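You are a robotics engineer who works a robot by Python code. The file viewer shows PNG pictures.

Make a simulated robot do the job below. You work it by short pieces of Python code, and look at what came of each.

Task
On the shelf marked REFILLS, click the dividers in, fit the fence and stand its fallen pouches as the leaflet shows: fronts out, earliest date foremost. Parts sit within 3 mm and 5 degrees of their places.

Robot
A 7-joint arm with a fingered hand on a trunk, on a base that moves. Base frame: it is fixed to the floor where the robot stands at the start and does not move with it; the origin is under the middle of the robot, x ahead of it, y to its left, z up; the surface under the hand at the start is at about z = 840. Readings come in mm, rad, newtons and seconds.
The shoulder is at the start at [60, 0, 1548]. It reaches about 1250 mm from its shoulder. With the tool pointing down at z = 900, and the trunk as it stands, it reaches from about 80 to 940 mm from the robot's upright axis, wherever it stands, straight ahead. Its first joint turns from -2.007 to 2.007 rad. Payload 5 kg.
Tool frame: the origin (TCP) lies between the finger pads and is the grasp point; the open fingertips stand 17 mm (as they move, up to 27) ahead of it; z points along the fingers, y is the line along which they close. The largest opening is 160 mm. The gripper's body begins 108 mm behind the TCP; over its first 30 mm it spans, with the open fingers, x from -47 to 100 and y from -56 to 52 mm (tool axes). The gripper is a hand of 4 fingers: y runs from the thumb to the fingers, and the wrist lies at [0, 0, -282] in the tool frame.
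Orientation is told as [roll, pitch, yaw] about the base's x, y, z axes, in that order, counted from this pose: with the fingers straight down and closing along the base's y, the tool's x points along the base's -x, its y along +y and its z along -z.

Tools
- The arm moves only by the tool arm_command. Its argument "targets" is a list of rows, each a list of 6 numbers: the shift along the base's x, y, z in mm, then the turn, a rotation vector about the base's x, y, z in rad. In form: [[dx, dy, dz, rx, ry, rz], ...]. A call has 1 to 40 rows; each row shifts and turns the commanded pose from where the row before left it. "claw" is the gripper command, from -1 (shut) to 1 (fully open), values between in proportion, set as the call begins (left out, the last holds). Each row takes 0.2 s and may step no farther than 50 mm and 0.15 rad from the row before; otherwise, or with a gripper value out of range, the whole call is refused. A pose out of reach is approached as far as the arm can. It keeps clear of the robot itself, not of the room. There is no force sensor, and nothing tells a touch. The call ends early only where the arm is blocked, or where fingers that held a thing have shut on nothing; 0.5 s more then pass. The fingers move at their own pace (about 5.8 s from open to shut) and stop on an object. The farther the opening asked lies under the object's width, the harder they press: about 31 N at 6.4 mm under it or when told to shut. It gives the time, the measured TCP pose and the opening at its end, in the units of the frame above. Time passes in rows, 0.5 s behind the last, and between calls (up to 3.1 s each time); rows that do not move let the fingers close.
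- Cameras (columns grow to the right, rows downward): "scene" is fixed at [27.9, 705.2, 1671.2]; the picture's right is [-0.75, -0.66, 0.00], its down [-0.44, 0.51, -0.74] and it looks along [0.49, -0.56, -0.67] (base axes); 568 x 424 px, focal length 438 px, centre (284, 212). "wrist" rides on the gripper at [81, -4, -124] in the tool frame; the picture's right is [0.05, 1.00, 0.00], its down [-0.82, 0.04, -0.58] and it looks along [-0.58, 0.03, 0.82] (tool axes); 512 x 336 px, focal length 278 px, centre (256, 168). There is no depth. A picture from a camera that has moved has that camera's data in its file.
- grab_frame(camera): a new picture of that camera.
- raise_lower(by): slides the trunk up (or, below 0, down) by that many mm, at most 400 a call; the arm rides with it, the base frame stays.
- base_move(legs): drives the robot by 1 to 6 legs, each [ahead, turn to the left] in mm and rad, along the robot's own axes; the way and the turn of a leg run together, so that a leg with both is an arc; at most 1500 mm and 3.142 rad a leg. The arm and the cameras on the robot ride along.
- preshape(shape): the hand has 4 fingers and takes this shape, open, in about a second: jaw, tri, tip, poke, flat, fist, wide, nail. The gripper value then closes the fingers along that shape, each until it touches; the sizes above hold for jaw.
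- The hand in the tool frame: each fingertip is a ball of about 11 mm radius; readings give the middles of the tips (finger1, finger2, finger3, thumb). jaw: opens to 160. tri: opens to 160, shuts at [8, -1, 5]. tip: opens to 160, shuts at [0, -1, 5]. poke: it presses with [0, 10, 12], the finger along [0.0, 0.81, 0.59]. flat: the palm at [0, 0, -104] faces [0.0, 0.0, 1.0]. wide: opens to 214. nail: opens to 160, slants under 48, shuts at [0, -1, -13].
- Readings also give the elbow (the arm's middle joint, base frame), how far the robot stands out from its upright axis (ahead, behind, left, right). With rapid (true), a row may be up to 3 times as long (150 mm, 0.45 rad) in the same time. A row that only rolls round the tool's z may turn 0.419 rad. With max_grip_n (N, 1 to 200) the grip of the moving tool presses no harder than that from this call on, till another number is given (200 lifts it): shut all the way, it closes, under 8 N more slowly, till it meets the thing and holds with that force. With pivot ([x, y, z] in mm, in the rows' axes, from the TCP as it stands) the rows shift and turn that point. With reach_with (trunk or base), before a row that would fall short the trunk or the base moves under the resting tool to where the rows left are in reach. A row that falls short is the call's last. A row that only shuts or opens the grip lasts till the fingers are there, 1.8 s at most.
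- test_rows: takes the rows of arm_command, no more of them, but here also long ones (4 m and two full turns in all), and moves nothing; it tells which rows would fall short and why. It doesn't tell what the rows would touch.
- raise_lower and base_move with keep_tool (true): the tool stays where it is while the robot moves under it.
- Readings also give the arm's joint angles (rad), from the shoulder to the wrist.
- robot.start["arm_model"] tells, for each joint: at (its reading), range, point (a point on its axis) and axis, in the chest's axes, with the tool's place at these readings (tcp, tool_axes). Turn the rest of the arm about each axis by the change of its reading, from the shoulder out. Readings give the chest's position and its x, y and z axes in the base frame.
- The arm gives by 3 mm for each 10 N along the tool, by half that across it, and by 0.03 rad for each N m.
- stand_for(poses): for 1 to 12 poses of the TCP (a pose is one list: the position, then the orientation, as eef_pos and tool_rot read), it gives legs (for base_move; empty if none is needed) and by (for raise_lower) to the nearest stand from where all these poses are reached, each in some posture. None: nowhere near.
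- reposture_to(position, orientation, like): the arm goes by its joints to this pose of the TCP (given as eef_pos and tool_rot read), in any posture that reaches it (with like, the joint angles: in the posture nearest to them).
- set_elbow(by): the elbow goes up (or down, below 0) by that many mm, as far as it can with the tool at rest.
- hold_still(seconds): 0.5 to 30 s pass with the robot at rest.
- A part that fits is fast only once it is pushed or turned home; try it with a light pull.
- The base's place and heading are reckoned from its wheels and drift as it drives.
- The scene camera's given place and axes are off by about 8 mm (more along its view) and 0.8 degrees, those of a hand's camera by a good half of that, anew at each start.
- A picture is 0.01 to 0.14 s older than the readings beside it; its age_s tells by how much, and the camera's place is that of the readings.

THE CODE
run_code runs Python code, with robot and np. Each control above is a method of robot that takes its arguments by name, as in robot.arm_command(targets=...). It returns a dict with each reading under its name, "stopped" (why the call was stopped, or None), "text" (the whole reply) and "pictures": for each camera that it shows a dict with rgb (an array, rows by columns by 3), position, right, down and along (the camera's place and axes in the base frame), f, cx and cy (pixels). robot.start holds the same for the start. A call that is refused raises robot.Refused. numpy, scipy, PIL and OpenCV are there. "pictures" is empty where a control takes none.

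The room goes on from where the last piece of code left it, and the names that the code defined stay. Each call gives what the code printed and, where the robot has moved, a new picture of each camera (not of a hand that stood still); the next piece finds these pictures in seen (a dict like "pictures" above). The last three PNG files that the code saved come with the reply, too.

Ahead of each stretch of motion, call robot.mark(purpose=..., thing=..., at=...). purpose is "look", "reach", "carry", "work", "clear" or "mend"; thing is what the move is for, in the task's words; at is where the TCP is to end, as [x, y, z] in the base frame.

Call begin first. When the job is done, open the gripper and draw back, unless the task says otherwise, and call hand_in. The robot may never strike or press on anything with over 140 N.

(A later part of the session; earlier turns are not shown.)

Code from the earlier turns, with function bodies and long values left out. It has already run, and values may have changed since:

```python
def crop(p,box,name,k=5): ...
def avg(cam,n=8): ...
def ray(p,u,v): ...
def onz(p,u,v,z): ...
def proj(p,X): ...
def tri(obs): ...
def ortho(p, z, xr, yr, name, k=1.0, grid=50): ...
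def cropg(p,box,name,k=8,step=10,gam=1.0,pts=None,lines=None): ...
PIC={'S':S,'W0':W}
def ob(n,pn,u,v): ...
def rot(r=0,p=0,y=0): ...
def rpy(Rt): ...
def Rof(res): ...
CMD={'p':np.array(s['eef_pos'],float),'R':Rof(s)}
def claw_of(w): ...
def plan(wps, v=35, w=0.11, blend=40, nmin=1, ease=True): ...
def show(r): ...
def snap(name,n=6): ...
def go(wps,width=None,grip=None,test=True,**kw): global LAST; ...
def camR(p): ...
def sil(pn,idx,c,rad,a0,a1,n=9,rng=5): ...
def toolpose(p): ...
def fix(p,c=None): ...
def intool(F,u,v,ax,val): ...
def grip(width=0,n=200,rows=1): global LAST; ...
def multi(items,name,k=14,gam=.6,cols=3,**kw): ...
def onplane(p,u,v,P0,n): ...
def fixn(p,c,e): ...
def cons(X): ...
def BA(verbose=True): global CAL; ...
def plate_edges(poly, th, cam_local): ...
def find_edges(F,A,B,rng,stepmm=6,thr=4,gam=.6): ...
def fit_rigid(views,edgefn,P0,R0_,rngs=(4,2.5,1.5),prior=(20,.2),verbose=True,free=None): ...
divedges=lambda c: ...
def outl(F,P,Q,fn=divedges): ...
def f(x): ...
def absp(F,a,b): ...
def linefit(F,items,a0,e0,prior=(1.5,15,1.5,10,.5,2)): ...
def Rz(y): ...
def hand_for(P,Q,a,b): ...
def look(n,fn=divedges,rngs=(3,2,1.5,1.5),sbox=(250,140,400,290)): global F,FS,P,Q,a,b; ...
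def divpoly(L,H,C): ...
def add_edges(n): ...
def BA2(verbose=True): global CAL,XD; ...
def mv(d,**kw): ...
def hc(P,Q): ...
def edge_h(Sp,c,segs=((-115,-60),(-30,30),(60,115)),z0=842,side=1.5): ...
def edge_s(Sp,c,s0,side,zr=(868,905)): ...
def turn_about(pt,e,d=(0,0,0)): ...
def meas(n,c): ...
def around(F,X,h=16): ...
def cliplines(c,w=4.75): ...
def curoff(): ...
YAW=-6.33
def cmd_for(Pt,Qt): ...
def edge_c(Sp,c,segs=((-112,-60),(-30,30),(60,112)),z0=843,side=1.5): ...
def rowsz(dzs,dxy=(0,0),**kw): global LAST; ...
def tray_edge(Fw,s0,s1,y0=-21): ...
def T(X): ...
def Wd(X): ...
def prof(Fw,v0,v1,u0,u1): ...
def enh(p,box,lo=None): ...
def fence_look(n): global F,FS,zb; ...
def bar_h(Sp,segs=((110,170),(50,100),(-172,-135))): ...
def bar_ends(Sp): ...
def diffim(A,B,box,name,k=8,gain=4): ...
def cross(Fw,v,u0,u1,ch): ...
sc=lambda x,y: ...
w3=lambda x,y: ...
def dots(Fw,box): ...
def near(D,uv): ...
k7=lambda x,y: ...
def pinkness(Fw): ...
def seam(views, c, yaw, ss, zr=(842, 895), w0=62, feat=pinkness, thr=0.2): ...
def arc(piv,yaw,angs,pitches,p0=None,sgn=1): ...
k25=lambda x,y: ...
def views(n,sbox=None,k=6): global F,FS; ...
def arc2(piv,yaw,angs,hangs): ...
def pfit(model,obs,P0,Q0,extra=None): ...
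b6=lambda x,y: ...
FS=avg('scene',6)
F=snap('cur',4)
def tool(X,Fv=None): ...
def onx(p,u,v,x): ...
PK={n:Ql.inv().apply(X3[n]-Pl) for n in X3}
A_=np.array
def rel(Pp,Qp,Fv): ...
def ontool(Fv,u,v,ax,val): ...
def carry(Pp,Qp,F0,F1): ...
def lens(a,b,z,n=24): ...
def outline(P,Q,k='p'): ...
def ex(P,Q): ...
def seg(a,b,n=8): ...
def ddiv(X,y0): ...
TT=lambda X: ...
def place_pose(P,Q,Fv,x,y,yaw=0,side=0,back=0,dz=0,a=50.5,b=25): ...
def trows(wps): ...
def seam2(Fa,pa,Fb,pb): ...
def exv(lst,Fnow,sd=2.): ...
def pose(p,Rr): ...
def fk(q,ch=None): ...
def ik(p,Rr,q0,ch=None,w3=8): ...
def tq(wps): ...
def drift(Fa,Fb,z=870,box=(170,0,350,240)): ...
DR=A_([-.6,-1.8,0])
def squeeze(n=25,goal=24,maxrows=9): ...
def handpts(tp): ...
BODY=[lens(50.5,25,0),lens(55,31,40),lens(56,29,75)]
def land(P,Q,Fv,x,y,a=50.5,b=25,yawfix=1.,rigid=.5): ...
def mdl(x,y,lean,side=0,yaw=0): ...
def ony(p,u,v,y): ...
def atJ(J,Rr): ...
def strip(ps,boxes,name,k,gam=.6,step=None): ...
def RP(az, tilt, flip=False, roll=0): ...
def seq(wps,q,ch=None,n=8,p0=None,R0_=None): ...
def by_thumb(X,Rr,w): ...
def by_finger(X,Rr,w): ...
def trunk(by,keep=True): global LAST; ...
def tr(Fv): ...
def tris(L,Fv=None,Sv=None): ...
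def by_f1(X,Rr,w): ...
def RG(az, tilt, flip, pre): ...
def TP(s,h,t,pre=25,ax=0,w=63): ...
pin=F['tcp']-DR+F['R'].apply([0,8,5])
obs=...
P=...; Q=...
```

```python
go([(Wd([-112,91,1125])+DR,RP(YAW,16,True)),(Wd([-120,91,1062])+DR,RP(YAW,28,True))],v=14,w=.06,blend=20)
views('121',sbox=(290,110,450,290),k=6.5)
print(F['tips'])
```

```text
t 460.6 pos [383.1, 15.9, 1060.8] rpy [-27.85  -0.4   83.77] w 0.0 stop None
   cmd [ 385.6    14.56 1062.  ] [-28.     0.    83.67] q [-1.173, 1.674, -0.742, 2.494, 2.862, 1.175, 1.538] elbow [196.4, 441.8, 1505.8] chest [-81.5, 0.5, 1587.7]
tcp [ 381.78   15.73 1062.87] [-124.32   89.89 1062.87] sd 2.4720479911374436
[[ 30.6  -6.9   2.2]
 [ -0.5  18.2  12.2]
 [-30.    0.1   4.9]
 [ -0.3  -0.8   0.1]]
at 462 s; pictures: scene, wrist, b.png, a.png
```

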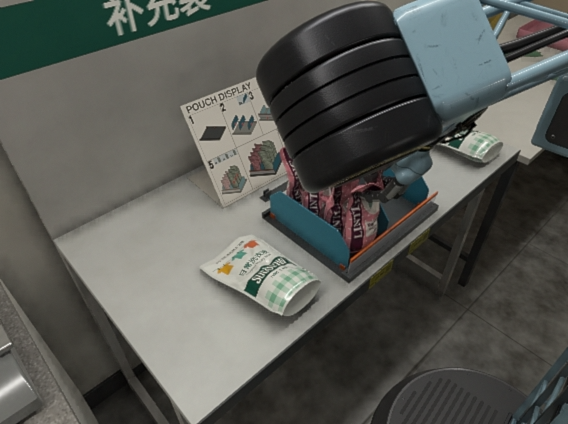

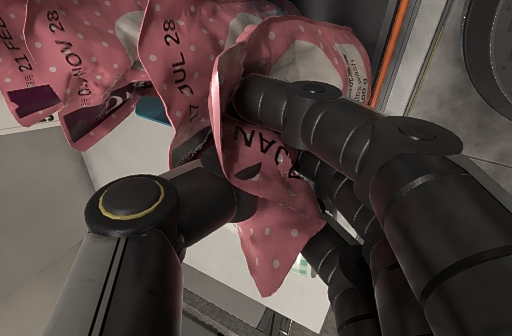

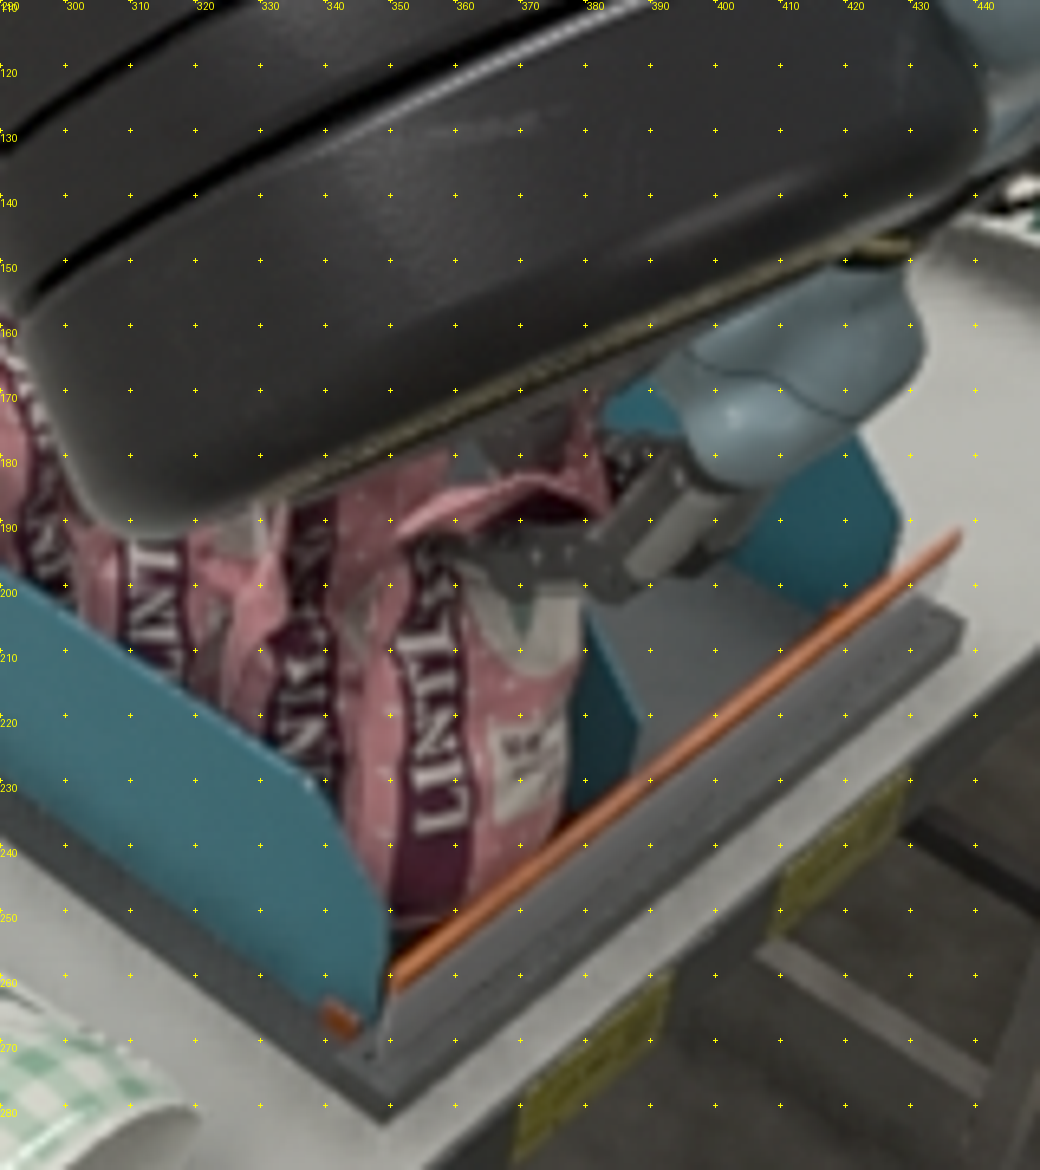

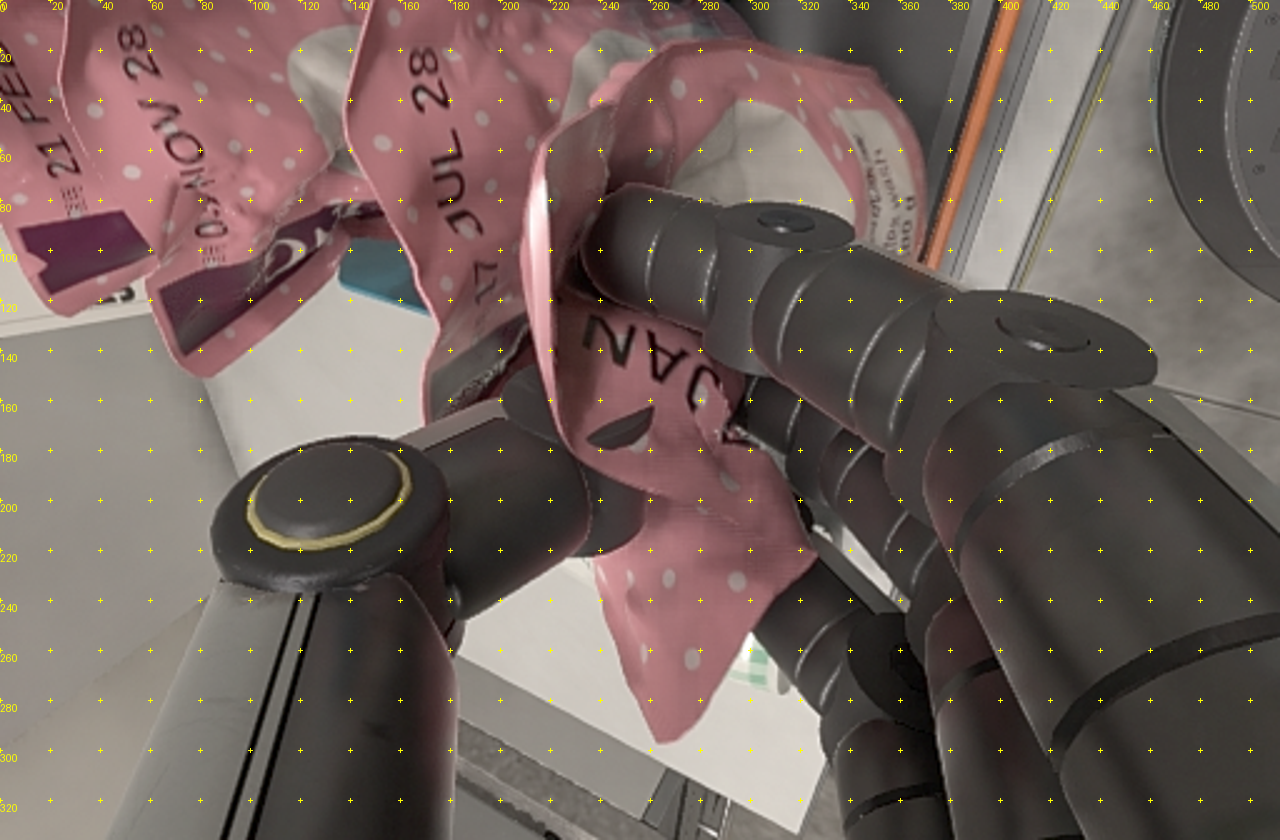

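```python
pin=F['tcp']-DR+F['R'].apply([0,8,5])
obs=[(FS,'PBL',(350,251.7),3),(FS,'PBR',(361.5,250),3),(FS,'LabBL',(366,236.7),3),(FS,'LabTL',(365.3,221.5),3),(FS,'L1c',(361.5,237.5),3),(FS,'L1t',(354,238.3),3),(FS,'leafb',(371,209),4),(tr(F),'LabTR',(331,44),3),(tr(F),'BR',(350,28.5),2)]
P,Q=pfit(PK,obs,pin-[0,0,180],Rz(YAW),lambda P,Q:np.r_[(Q.inv().apply(pin-P)-[-15,4,173])/[15,4,4],(P+Q.apply([0,0,80])-pin)[:2]/15])
print('pinch in pouch',Q.inv().apply(pin-P),(Rz(-YAW)*Q).as_euler('xyz',degrees=True))
cropg(FS,(320,150,440,290),'b.png',7,gam=.75,step=10,lines=[P+Q.apply(l) for l in BODY],pts=[P+Q.apply(PK[o[1]]) for o in obs])
cropg(tr(F),(200,0,450,160),'a.png',5,gam=.7,step=10,lines=[P+Q.apply(l) for l in BODY]+[[Wd([x,-20,z]),Wd([x,160,z])] for x,z in ((-136,859),(-153,907))],pts=[P+Q.apply(PK[k]) for k in ('LabTR','LabBR','BR')])
print([ (T(P+Q.apply(l[k])).round()) for l in BODY for k in (np.argmin(l[:,0]),np.argmax(l[:,0]))])
```

```text
pouch [388.61  30.07 883.46] T [-119.12  104.89  883.46] up [ 0.11 -0.11  0.99] left [0.07 0.99 0.1 ] ZYZ [-43.22   8.99  39.74] res [ 0.8 -0.4 -1.  -0.5 -0.7 -1.4 -1.   0.9  0.9  0.7  1.1  0.9 -1.8 -0.5  2.3 -0.5 -0.5  0.2 -1.1  0.1 -1.   1.3  0.2]
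pinch in pouch [-30.76   4.49 169.18] [5.77 6.9  3.19]
[array([-144.,  104.,  886.]), array([-94., 106., 880.]), array([-145.,   99.,  927.]), array([-83., 103., 919.]), array([-138.,   96.,  961.]), array([-81.,  99., 954.])]
at 462 s; pictures: b.png, a.png
```

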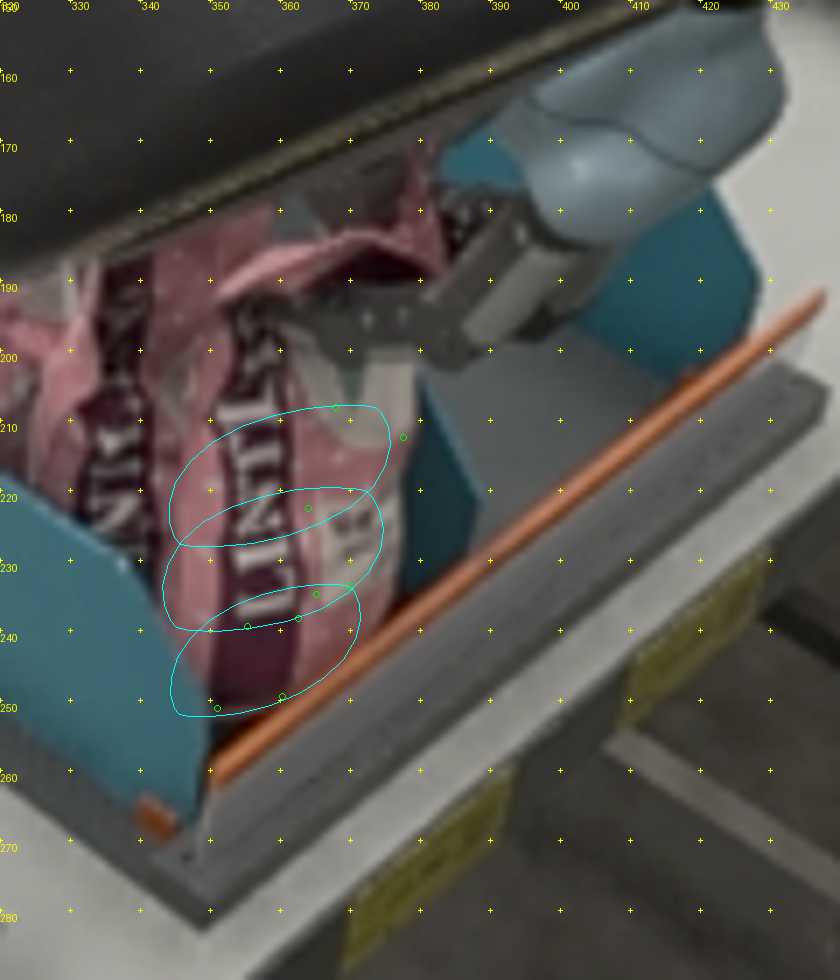

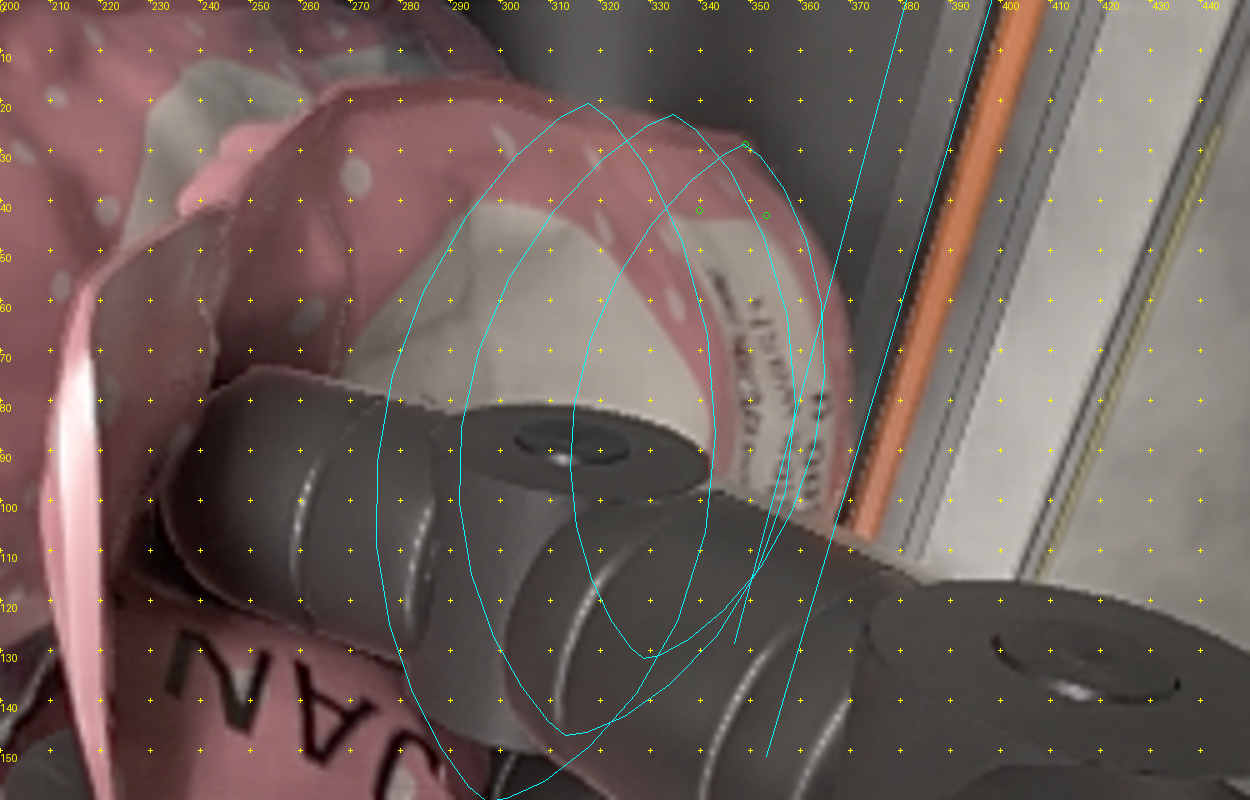

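```python
p0=CMD['p'].copy()
go([(p0+Rz(YAW).apply([14,-9,-15]),None),(p0+Rz(YAW).apply([14,-9,-36]),None),(p0+Rz(YAW).apply([11,-4,-44]),None)],v=8,blend=5)
views('122',sbox=(290,130,450,290),k=6.5)
print(F['tips'])
```

```text
TEST: would fall short: row 4, 5, 6, 7, 8, 9 (row 4: the arm would meet the robot's body; short by 7.0 mm and 0.0 rad; another posture of the arm reaches the last pose; with reach_with the robot looks for a place from which the rows are in reach)
fingertips at the last pose, as now bent (base frame): [[397.0, -23.0, 1017.0], [382.0, 8.0, 998.0], [398.0, 37.0, 1012.0], [394.0, 7.0, 1016.0]]
Traceback (most recent call last):
  File "code205", line 2, in <module>
    go([(p0+Rz(YAW).apply([14,-9,-15]),None),(p0+Rz(YAW).apply([14,-9,-36]),None),(p0+Rz(YAW).apply([11,-4,-44]),None)],v=8,blend=5)
    ~~^^^^^^^^^^^^^^^^^^^^^^^^^^^^^^^^^^^^^^^^^^^^^^^^^^^^^^^^^^^^^^^^^^^^^^^^^^^^^^^^^^^^^^^^^^^^^^^^^^^^^^^^^^^^^^^^^^^^^^^^^^^^^^
  File "code6", line 8, in go
    if not t['text'].startswith('every row is in reach'): print('TEST:',t['text']); raise RuntimeError('falls short')
                                                                                    ^^^^^^^^^^^^^^^^^^^^^^^^^^^^^^^^^
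RuntimeError: falls short
at 462 s; pictures: scene, wrist
```

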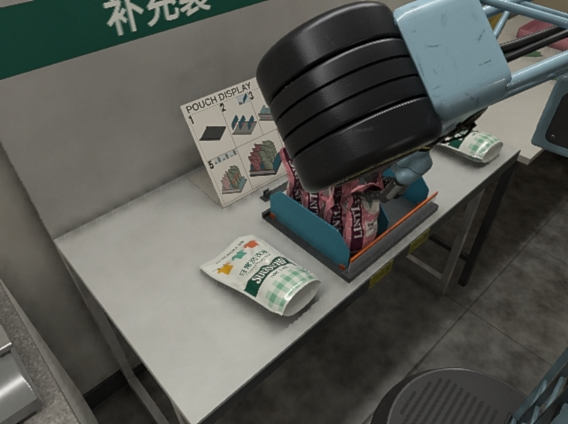

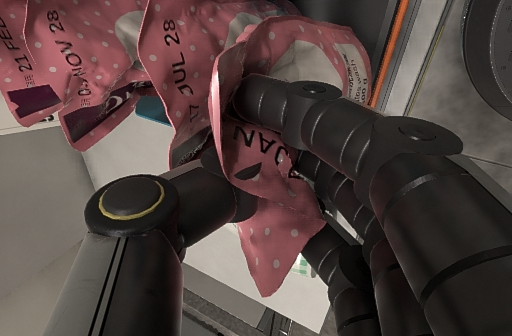

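```python
go([(p0+Rz(YAW).apply([14,-8,-10]),None)],v=7)
trunk(-33,False)
views('122',sbox=(290,130,450,290),k=6.5)
print(F['tips'])
```

```text
t 463.9 pos [394.0, 2.4, 1050.0] rpy [-27.73  -0.4   83.77] w 0.0 stop None
   cmd [ 398.63    5.07 1052.  ] [-28.     0.    83.67] q [-1.121, 1.689, -0.744, 2.454, 2.859, 1.175, 1.51] elbow [220.1, 428.8, 1499.5] chest [-80.1, -1.6, 1589.1]
trunk moved; tcp change [  0.9  -0.3 -33.1] None
t 464.9 pos [394.9, 2.1, 1016.9] rpy [-27.85  -0.4   83.77] w 0.0 stop None
   cmd [ 398.63    5.07 1019.  ] [-28.     0.    83.67] q [-1.119, 1.686, -0.745, 2.457, 2.857, 1.176, 1.508] elbow [220.5, 430.7, 1467.9] chest [-80.5, -0.2, 1555.6]
tcp [ 394.84    1.73 1018.68] [-109.8    77.41 1018.68] sd 0.8415841758636311
[[ 30.6  -6.9   2.2]
 [ -0.4  18.6  10.1]
 [-30.    0.1   4.9]
 [ -0.3  -0.8   0.1]]
at 465 s; pictures: scene, wrist, b.png, a.png
```

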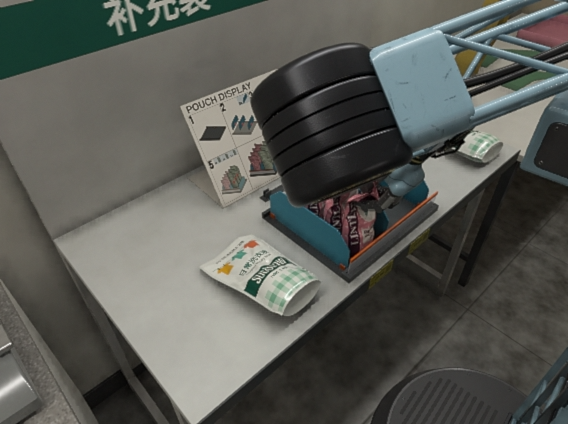

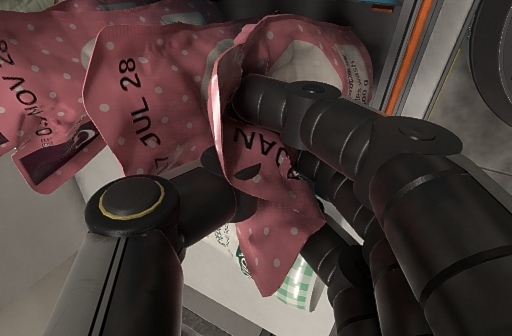

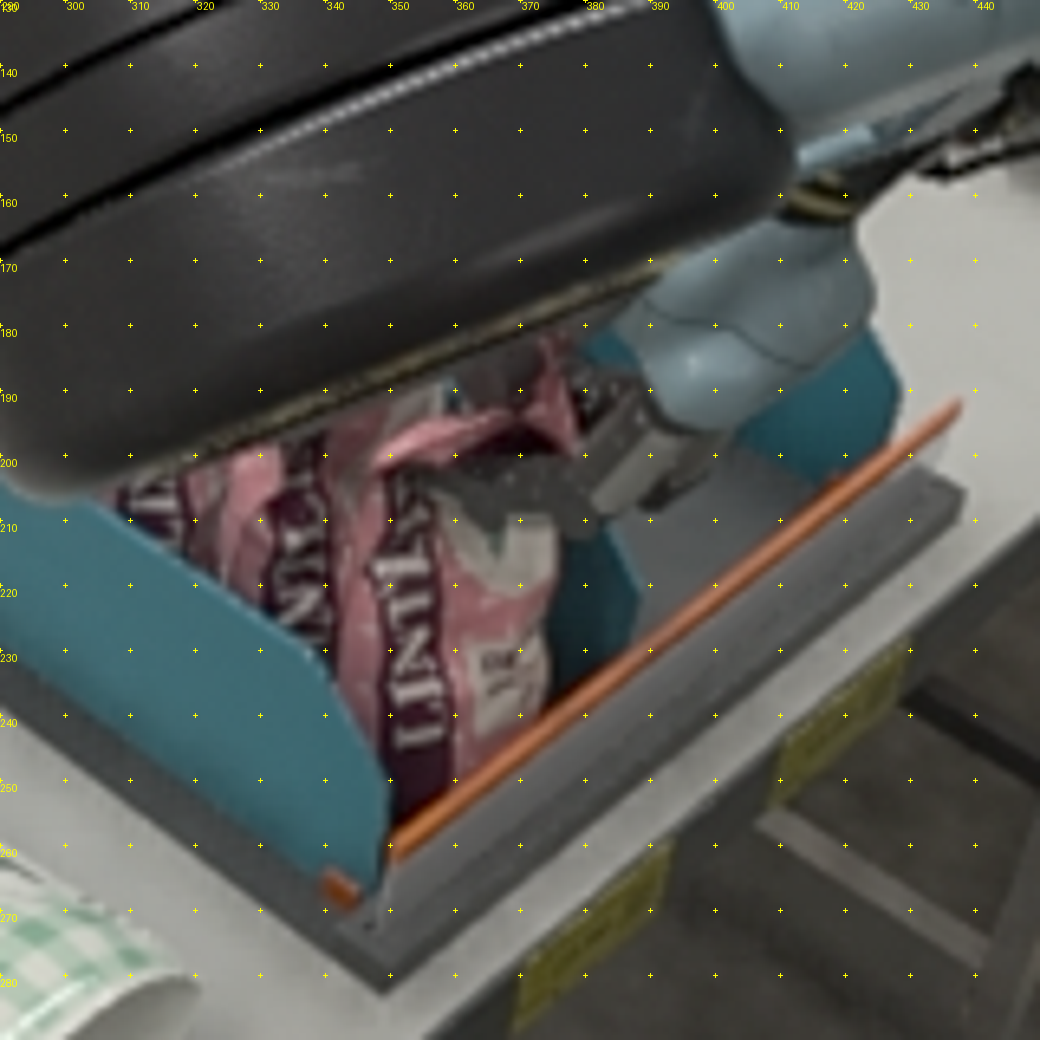

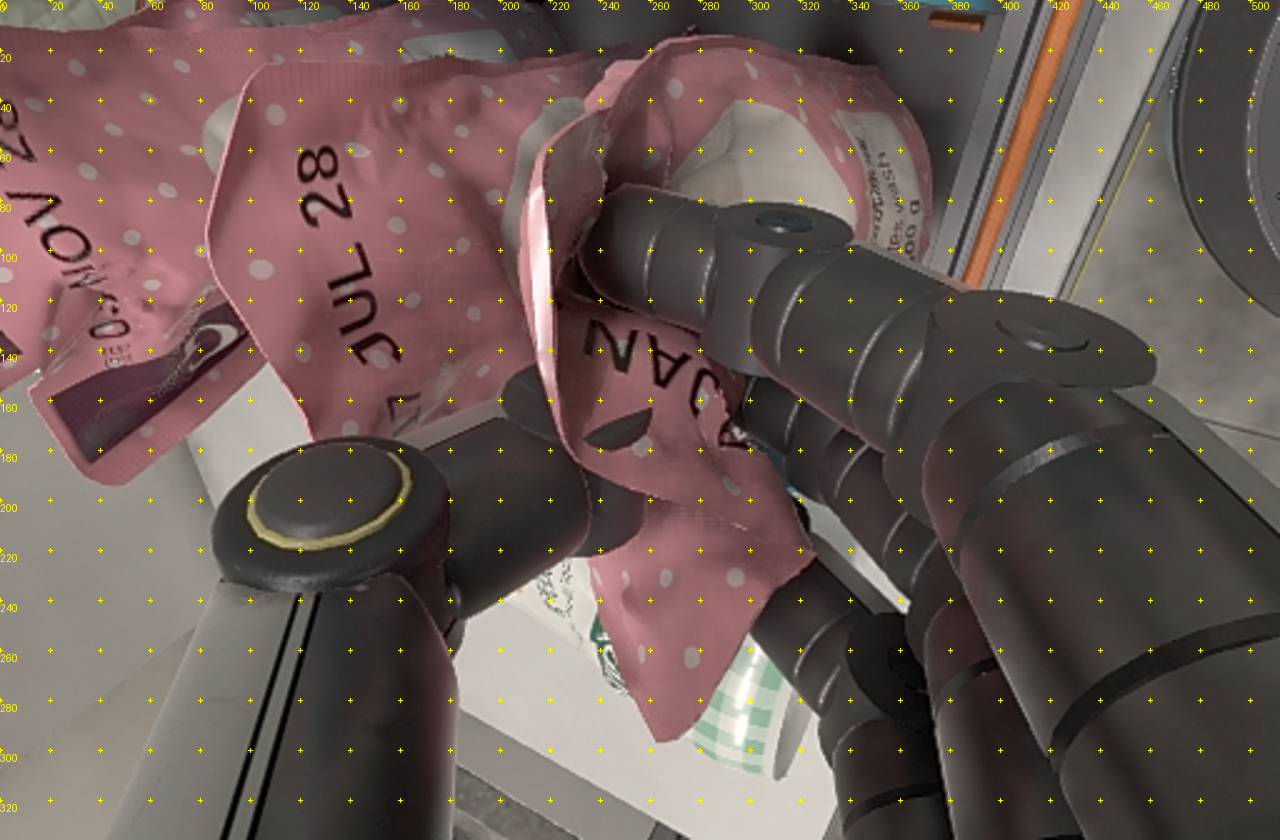

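```python
print(tq([(CMD['p']+Rz(YAW).apply([1,7,-2]),None)]))
robot.mark(purpose='clear',thing='pink pouch 09 JAN 28',at=[float(x) for x in CMD['p']+[0,0,90]])
go([(CMD['p']+Rz(YAW).apply([1,7,-2]),None)],width=32,v=2,ease=False)
views('123',sbox=(290,130,450,290),k=6.5)
print(F['tips'],F['w'])
```

```text
ok
t 466.3 pos [396.8, 7.5, 1014.8] rpy [-28.02  -0.34  83.71] w 36.0 stop None
   cmd [ 400.4    11.91 1017.  ] [-28.     0.    83.67] q [-1.126, 1.681, -0.737, 2.447, 2.862, 1.155, 1.51] elbow [216.9, 429.7, 1471.1] chest [-80.6, -0.2, 1555.5]
tcp [ 397.55    7.16 1014.66] [-107.71   83.11 1014.66] sd 7.245298514305452
[[ 30.2  26.9   6.1]
 [ -0.2  27.    5.7]
 [-30.3  27.6   6. ]
 [ -0.3 -32.5   3.7]] 36.0
at 467 s; pictures: scene, wrist, b.png, a.png
```

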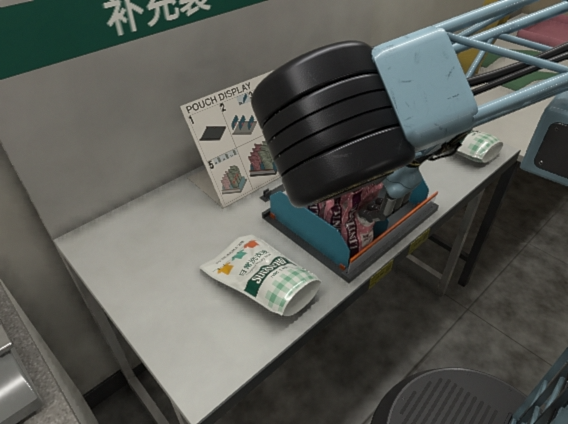

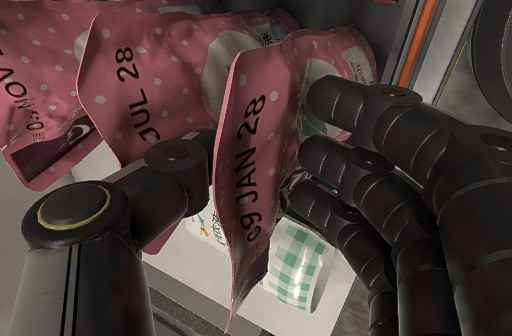

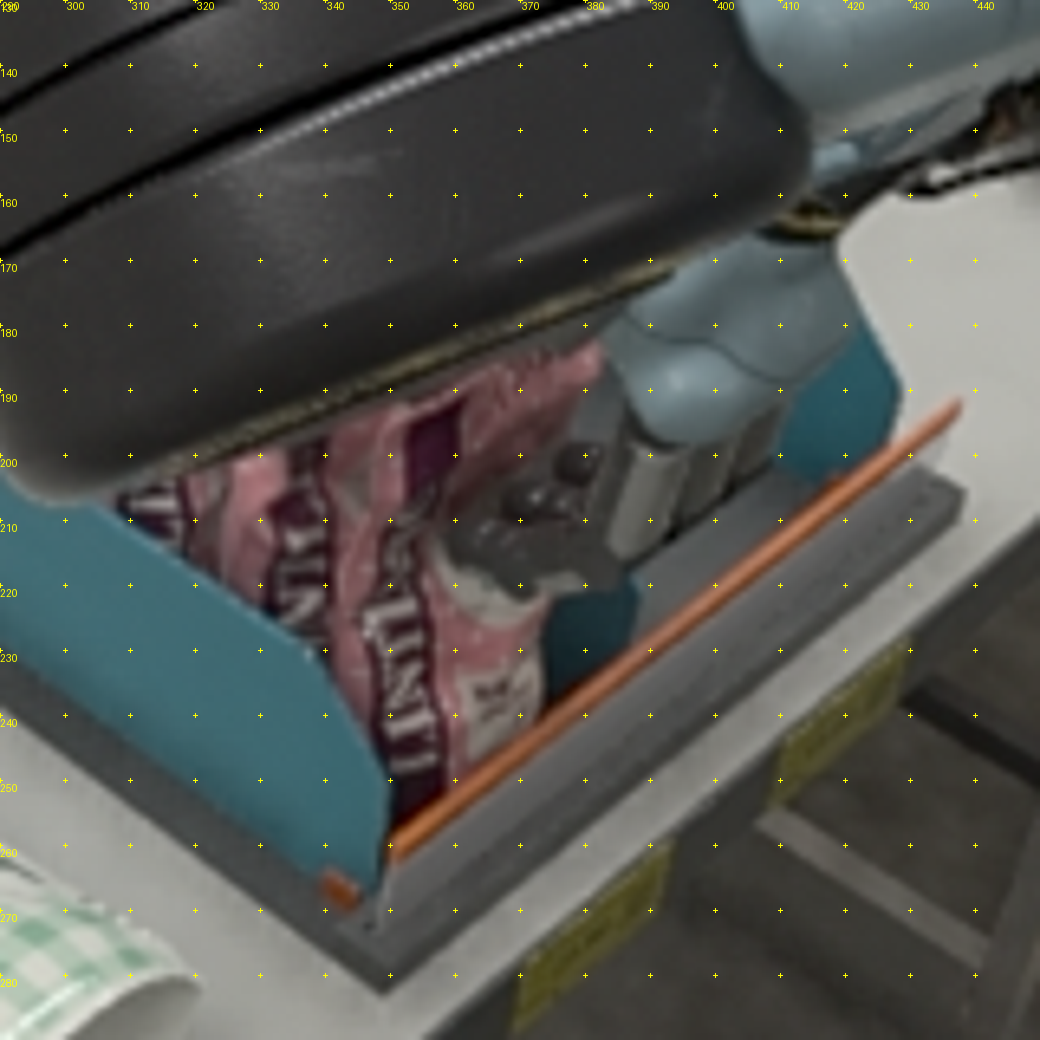

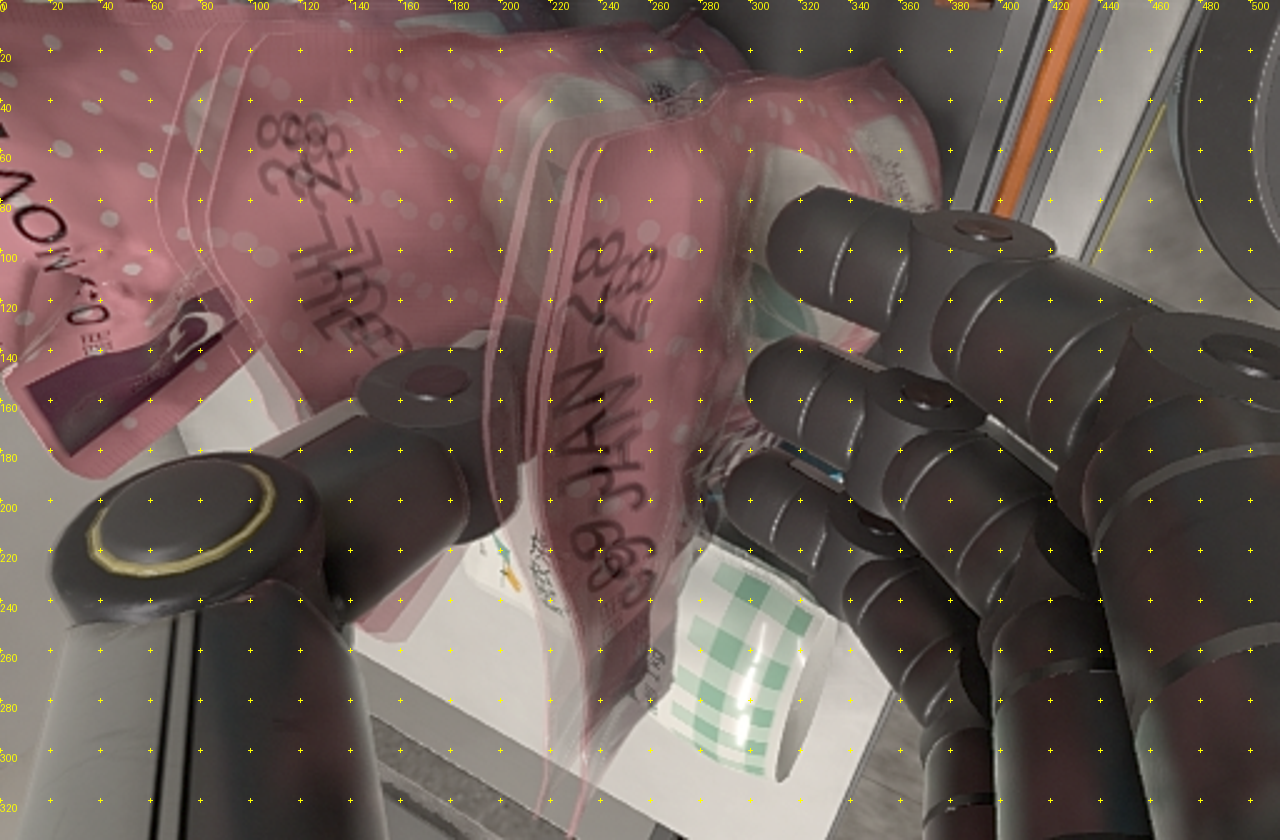

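```python
views('124',sbox=(290,130,450,290),k=6.5)
t=robot.test_rows(targets=[[0,0,1,0,0,0]]);print(t.keys())
print(list(PIC.keys()))
```

```text
tcp [ 397.55    7.18 1014.67] [-107.71   83.12 1014.67] sd 4.669985370273099
dict_keys(['stopped', 'text', 'every row is in reach', 'fingertips at the last pose, as now bent (base frame)', 'pictures'])
['S', 'W0', 'W1', 'W2', 'W3', 'W4', 'S4', 'W5', 'S5', 'W6', 'S6', 'W7', 'S7', 'W8', 'S8', 'W9', 'S9', 'W10', 'S10', 'W11', 'S11', 'W12', 'S12', 'W13', 'S13', 'W14', 'S14', 'W15', 'W16', 'W17', 'S17', 'W18', 'S18', 'W19', 'S19', 'W20', 'S20', 'W21', 'S21', 'W22', 'S22', 'W23', 'S23', 'W24', 'S24', 'W25', 'W26', 'S26', 'W27', 'S27', 'W28', 'S28', 'W29', 'S29', 'W30', 'S30', 'W31', 'S31', 'W32', 'S32', 'W33', 'W34', 'S34', 'W35', 'S35', 'W36', 'S36', 'W37', 'S37', 'W38', 'S38', 'W39', 'S39', 'W40', 'S40', 'S41', 'S42', 'W43', 'S43', 'W44', 'W45', 'W46', 'W47', 'W48', 'W49', 'W50', 'S50', 'W51', 'S51', 'cur', 'W52', 'S52', 'W53', 'S53', 'W54', 'S54', 'W55a', 'W55', 'S55', 'W56', 'S56', 'W57', 'S57', 'W58', 'S58', 'W59a', 'W59b', 'W59', 'S59', 'W60', 'S60', 'W61', 'S61', 'W62', 'S62', 'W63', 'S63', 'W64', 'S64', 'W65a', 'W65', 'S65', 'W66', 'S66', 'W67a', 'W67', 'S67', 'W68', 'S68', 'W69', 'S69', 'W70', 'S70', 'W71', 'S71', 'W72a', 'W72b', 'W72', 'S72', 'W73', 'S73', 'W74', 'S74', 'W75b', 'W75', 'S75', 'W76', 'S76', 'W77', 'S77', 'W78a', 'W78', 'S78', 'W79a', 'W79', 'S79', 'W80', 'S80', 'W81a', 'W81', 'S81', 'W82', 'S82', 'W83', 'S83', 'W84', 'S84', 'W85', 'S85', 'W86', 'S86', 'W87', 'S87', 'W88', 'S88', 'W89b', 'W89', 'S89', 'W90a', 'W90', 'S90', 'W91', 'S91', 'W92a', 'W92', 'S92', 'W93', 'S93', 'W94', 'S94', 'W95', 'S95', 'W96a', 'W96', 'S96', 'W97a', 'W97b', 'W98a', 'W98b', 'W98', 'S98', 'W99', 'S99', 'W100', 'S100', 'Sx', 'W101',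 'S101', 'W101b', 'W102', 'S102', 'W102b', 'W103', 'S103', 'W103b', 'S103b', 'W103c', 'W104', 'S104', 'W105', 'S105', 'W106', 'S106', 'W107', 'S107', 'W108', 'S108', 'W109', 'S109', 'W110', 'S110', 'W111', 'S111', 'W112', 'S112', 'W113', 'S113', 'W114', 'S114', 'W115a', 'W115', 'S115', 'W116', 'S116', 'W117', 'S117', 'W118', 'S118', 'W119a', 'W119', 'S119', 'W120', 'S120', 'W121', 'S121', 'W122', 'S122', 'W123', 'S123', 'W124', 'S124']
at 468 s; pictures: scene, wrist, b.png, a.png
```

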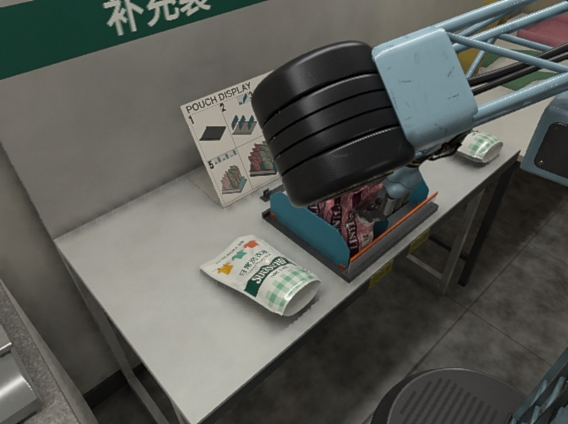

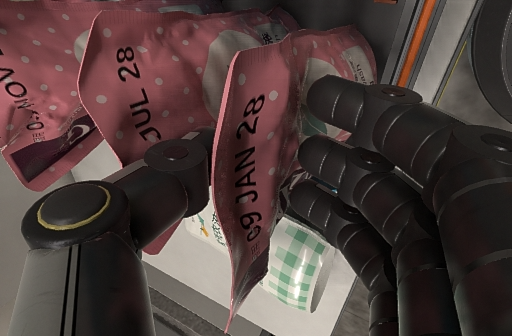

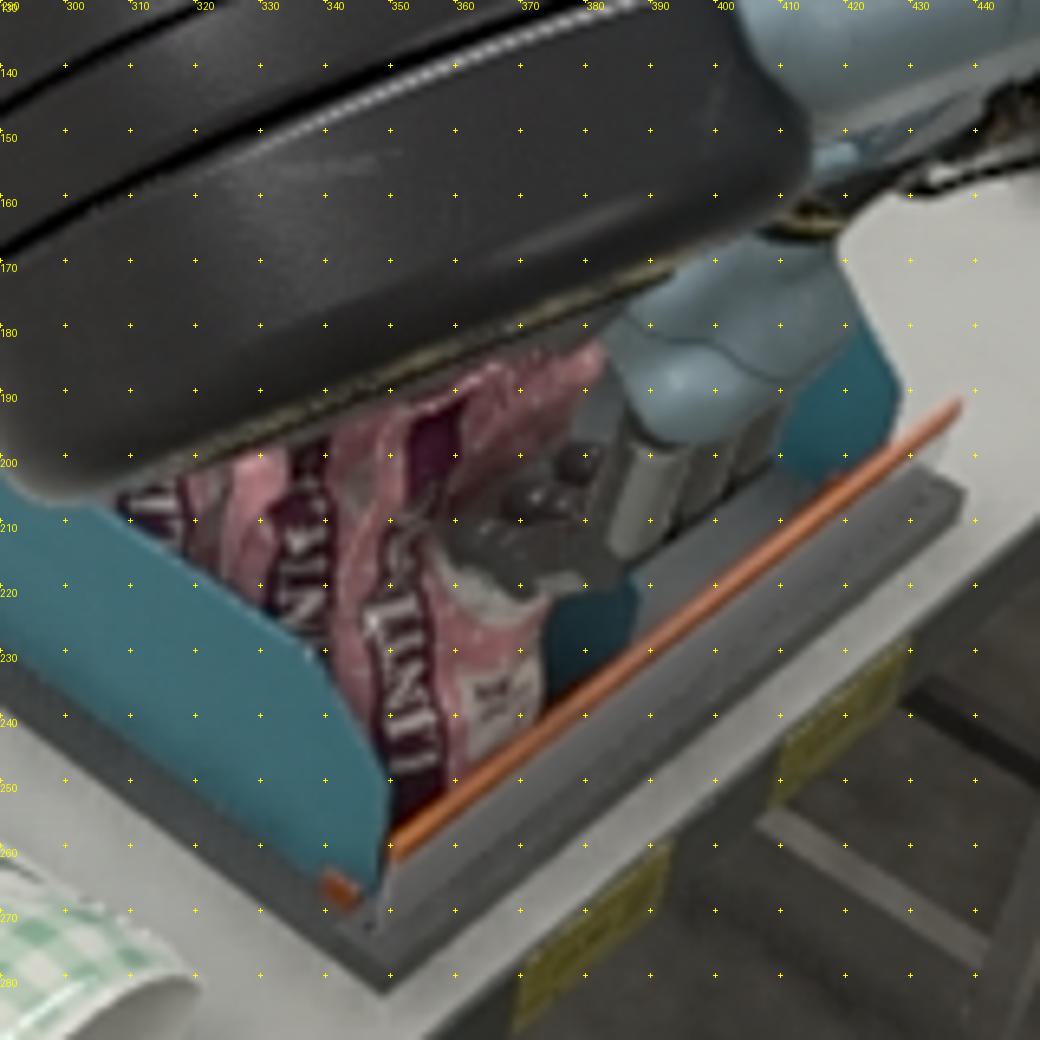

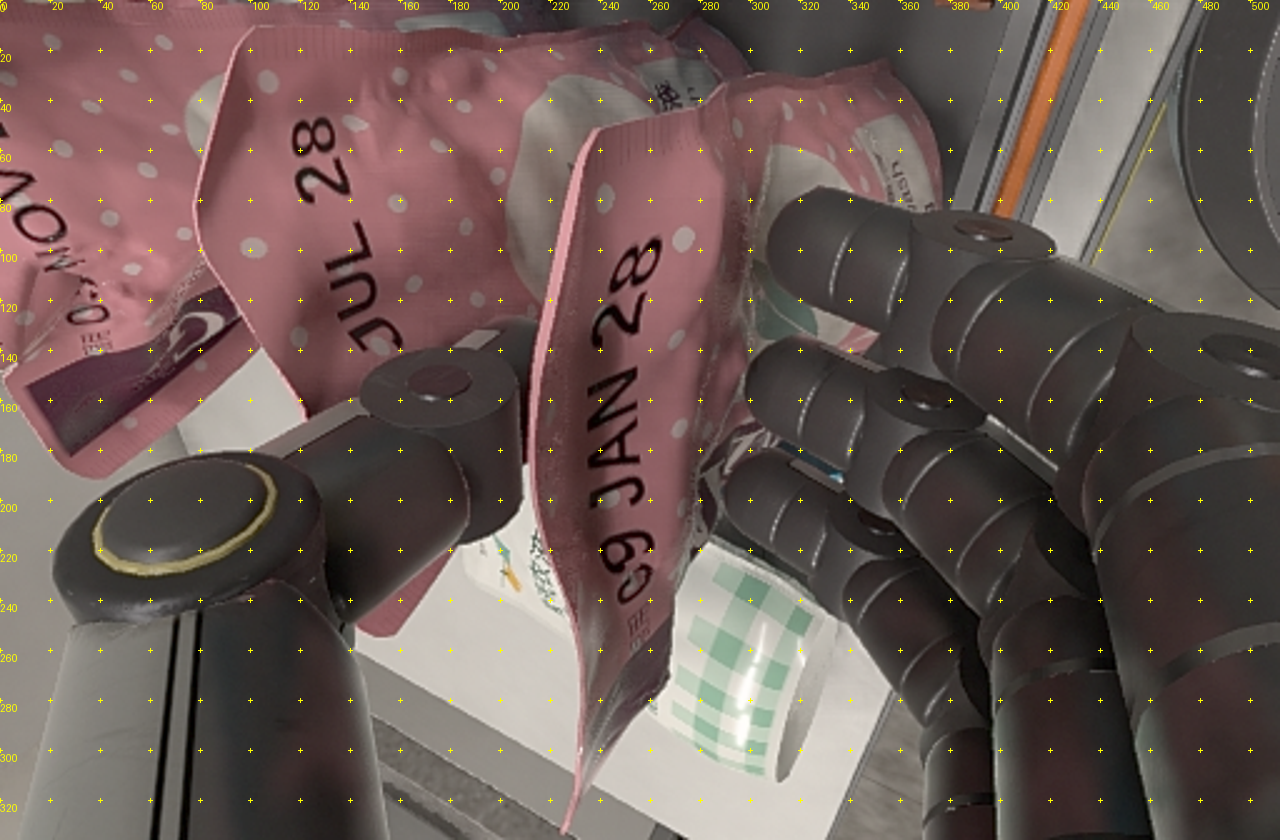

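```python
tris([('CL',(238,51),(382,183)),('TL',(225,333),(350,193)),('PR',(231,262),(361,191))])
print([T(F['tcp']-DR+F['R'].apply(t)).round() for t in F['tips']])
S=fix(PIC['S106']);im=np.mean([PIC[k]['rgb'].astype(float) for k in ('S102','S103','S104','S105','S106')],0);S=dict(S);S['rgb']=im.astype(np.uint8);SW=S
cropg(S,(330,65,530,180),'b.png',7,gam=.9,step=10)
```

```text
CL [ 393.4  -44.4 1030.3] T [-106.2   31.4 1030.3] [array([16.8, -0.4]), array([-1.6, -1.9])] tool [ 53.5  -8.4 -13.6]
TL [ 398.5   79.  1068.5] T [-114.7  154.6 1068.5] [array([-3. ,  0.4]), array([0.4, 0.5])] tool [-70.  -18.6 -50.6]
PR [ 396.    40.7 1054.2] T [-113.   116.2 1054.2] [array([ 3.5, -0.3]), array([-0.4, -0.6])] tool [-31.5 -13.5 -37.4]
[array([-128.,   55.,  996.]), array([-128.,   85.,  997.]), array([-129.,  115.,  997.]), array([ -77.,   85., 1027.])]
at 468 s; pictures: b.png
```

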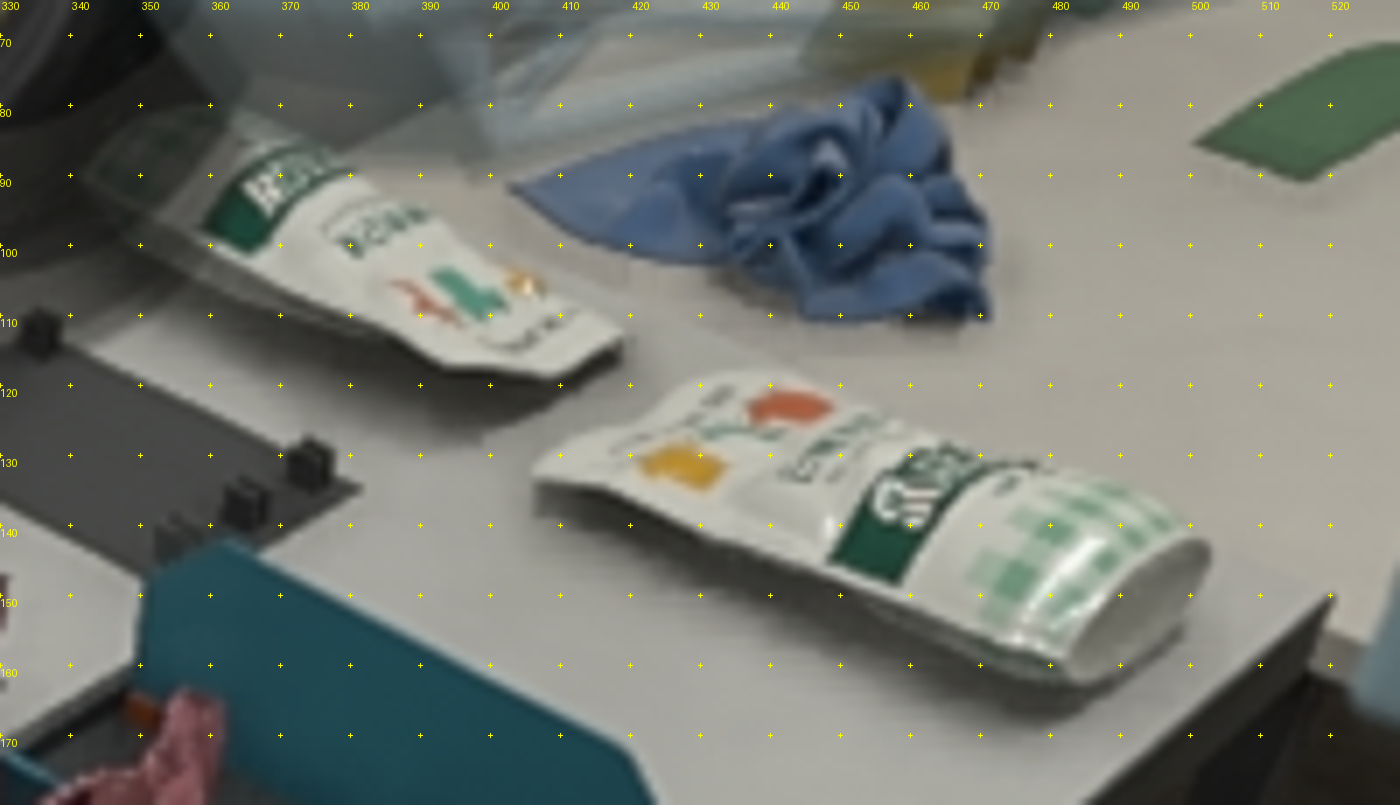

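```python
for n,uv,z in [('TL',(406,132.5),860),('BL',(481,159.5),875),('BR',(503,143),895),('CL',(441,118),865),('corner',(521,150),840)]: print(n,T(onz(SW,*uv,z)))
p0=CMD['p'].copy()
wps=[(p0+Rz(YAW).apply([-11,0,22]),None),(p0+Rz(YAW).apply([-16,0,108]),None),(Wd([-110,-120,1130]),RP(YAW,10,True)),(Wd([-60,-500,1040]),RP(YAW,0,True))]
rows,pe,qe=plan(wps,v=30,blend=14)
print(len(rows),robot.test_rows(targets=rows)['text']);print(np.cumsum(A_(rows)[:,:3],0)[:8].round())
```

```text
TL [ 116.58 -435.49  860.  ]
BL [-147.38 -451.05  875.  ]
BR [-160.49 -552.98  895.  ]
CL [  82.69 -596.95  865.  ]
corner [-193.92 -647.88  840.  ]
26 would fall short: row 3, 4, 5 (row 3: joint 4 at its end (1 is at the shoulder); short by 3.0 mm and 0.0 rad; another posture of the arm reaches the last pose; with reach_with the robot looks for a place from which the rows are in reach)
fingertips at the last pose, as now bent (base frame): [[347.0, -607.0, 1032.0], [350.0, -577.0, 1032.0], [353.0, -547.0, 1032.0], [406.0, -583.0, 1034.0]]
[[ -5.   1.  10.]
 [-12.   1.  34.]
 [-13.   1.  63.]
 [-15.   2.  92.]
 [-17. -11. 108.]
 [-18. -40. 109.]
 [-20. -69. 110.]
 [-21. -98. 110.]]
at 468 s; pictures: scene, wrist
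```

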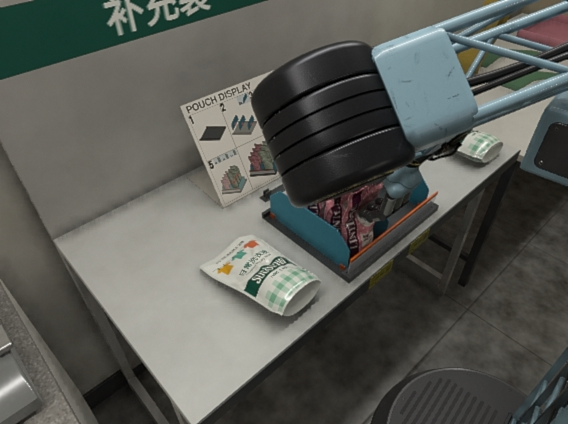

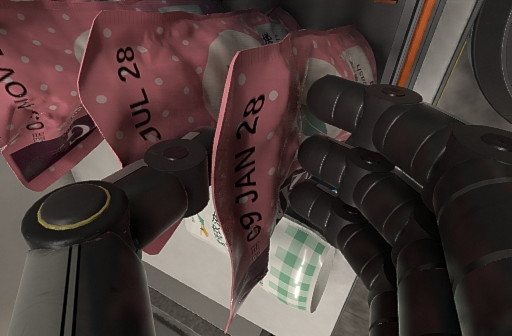

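```python
go([(p0+Rz(YAW).apply([-12,0,24]),None)],v=10)
trunk(72,False)
robot.mark(purpose='reach',thing='white pouch 05 JAN 29',at=[float(x) for x in Wd([-65,-505,915])])
go([(CMD['p']+Rz(YAW).apply([0,-15,18]),RP(YAW,22,True)),(Wd([-110,-140,1130]),RP(YAW,8,True)),(Wd([-50,-500,1030]),RP(YAW,0,True))],width=80,v=34,blend=25)
views('125',sbox=(250,60,530,290),k=4.5)
```

```text
t 469.4 pos [384.6, 10.2, 1038.8] rpy [-28.02  -0.34  83.71] w 32.8 stop None
   cmd [ 388.47   13.24 1041.  ] [-28.     0.    83.67] q [-1.145, 1.649, -0.754, 2.505, 2.843, 1.18, 1.51] elbow [212.5, 439.7, 1483.9] chest [-80.8, -0.1, 1555.8]
trunk moved; tcp change [ 0.8  0.5 72. ] None
t 470.8 pos [385.4, 10.7, 1110.8] rpy [-27.79  -0.34  83.77] w 32.8 stop None
   cmd [ 388.47   13.24 1113.  ] [-28.     0.    83.67] q [-1.145, 1.646, -0.757, 2.508, 2.84, 1.18, 1.51] elbow [210.8, 438.2, 1560.2] chest [-80.0, 0.6, 1624.8]
t 475.2 pos [387.4, -582.4, 1025.7] rpy [ 0.34 -0.46 83.54] w 79.4 stop None
   cmd [ 390.61 -578.75 1030.  ] [ 0.    0.   83.67] q [0.234, 1.894, -1.299, 1.431, 1.861, 1.278, 1.504] elbow [430.0, -148.2, 1457.7] chest [-79.8, -0.8, 1626.0]
tcp [ 388.82 -583.24 1026.71] [ -51.29 -504.65 1026.71] sd 2.252606539426713
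at 475 s; pictures: scene, wrist, b.png, a.png
```

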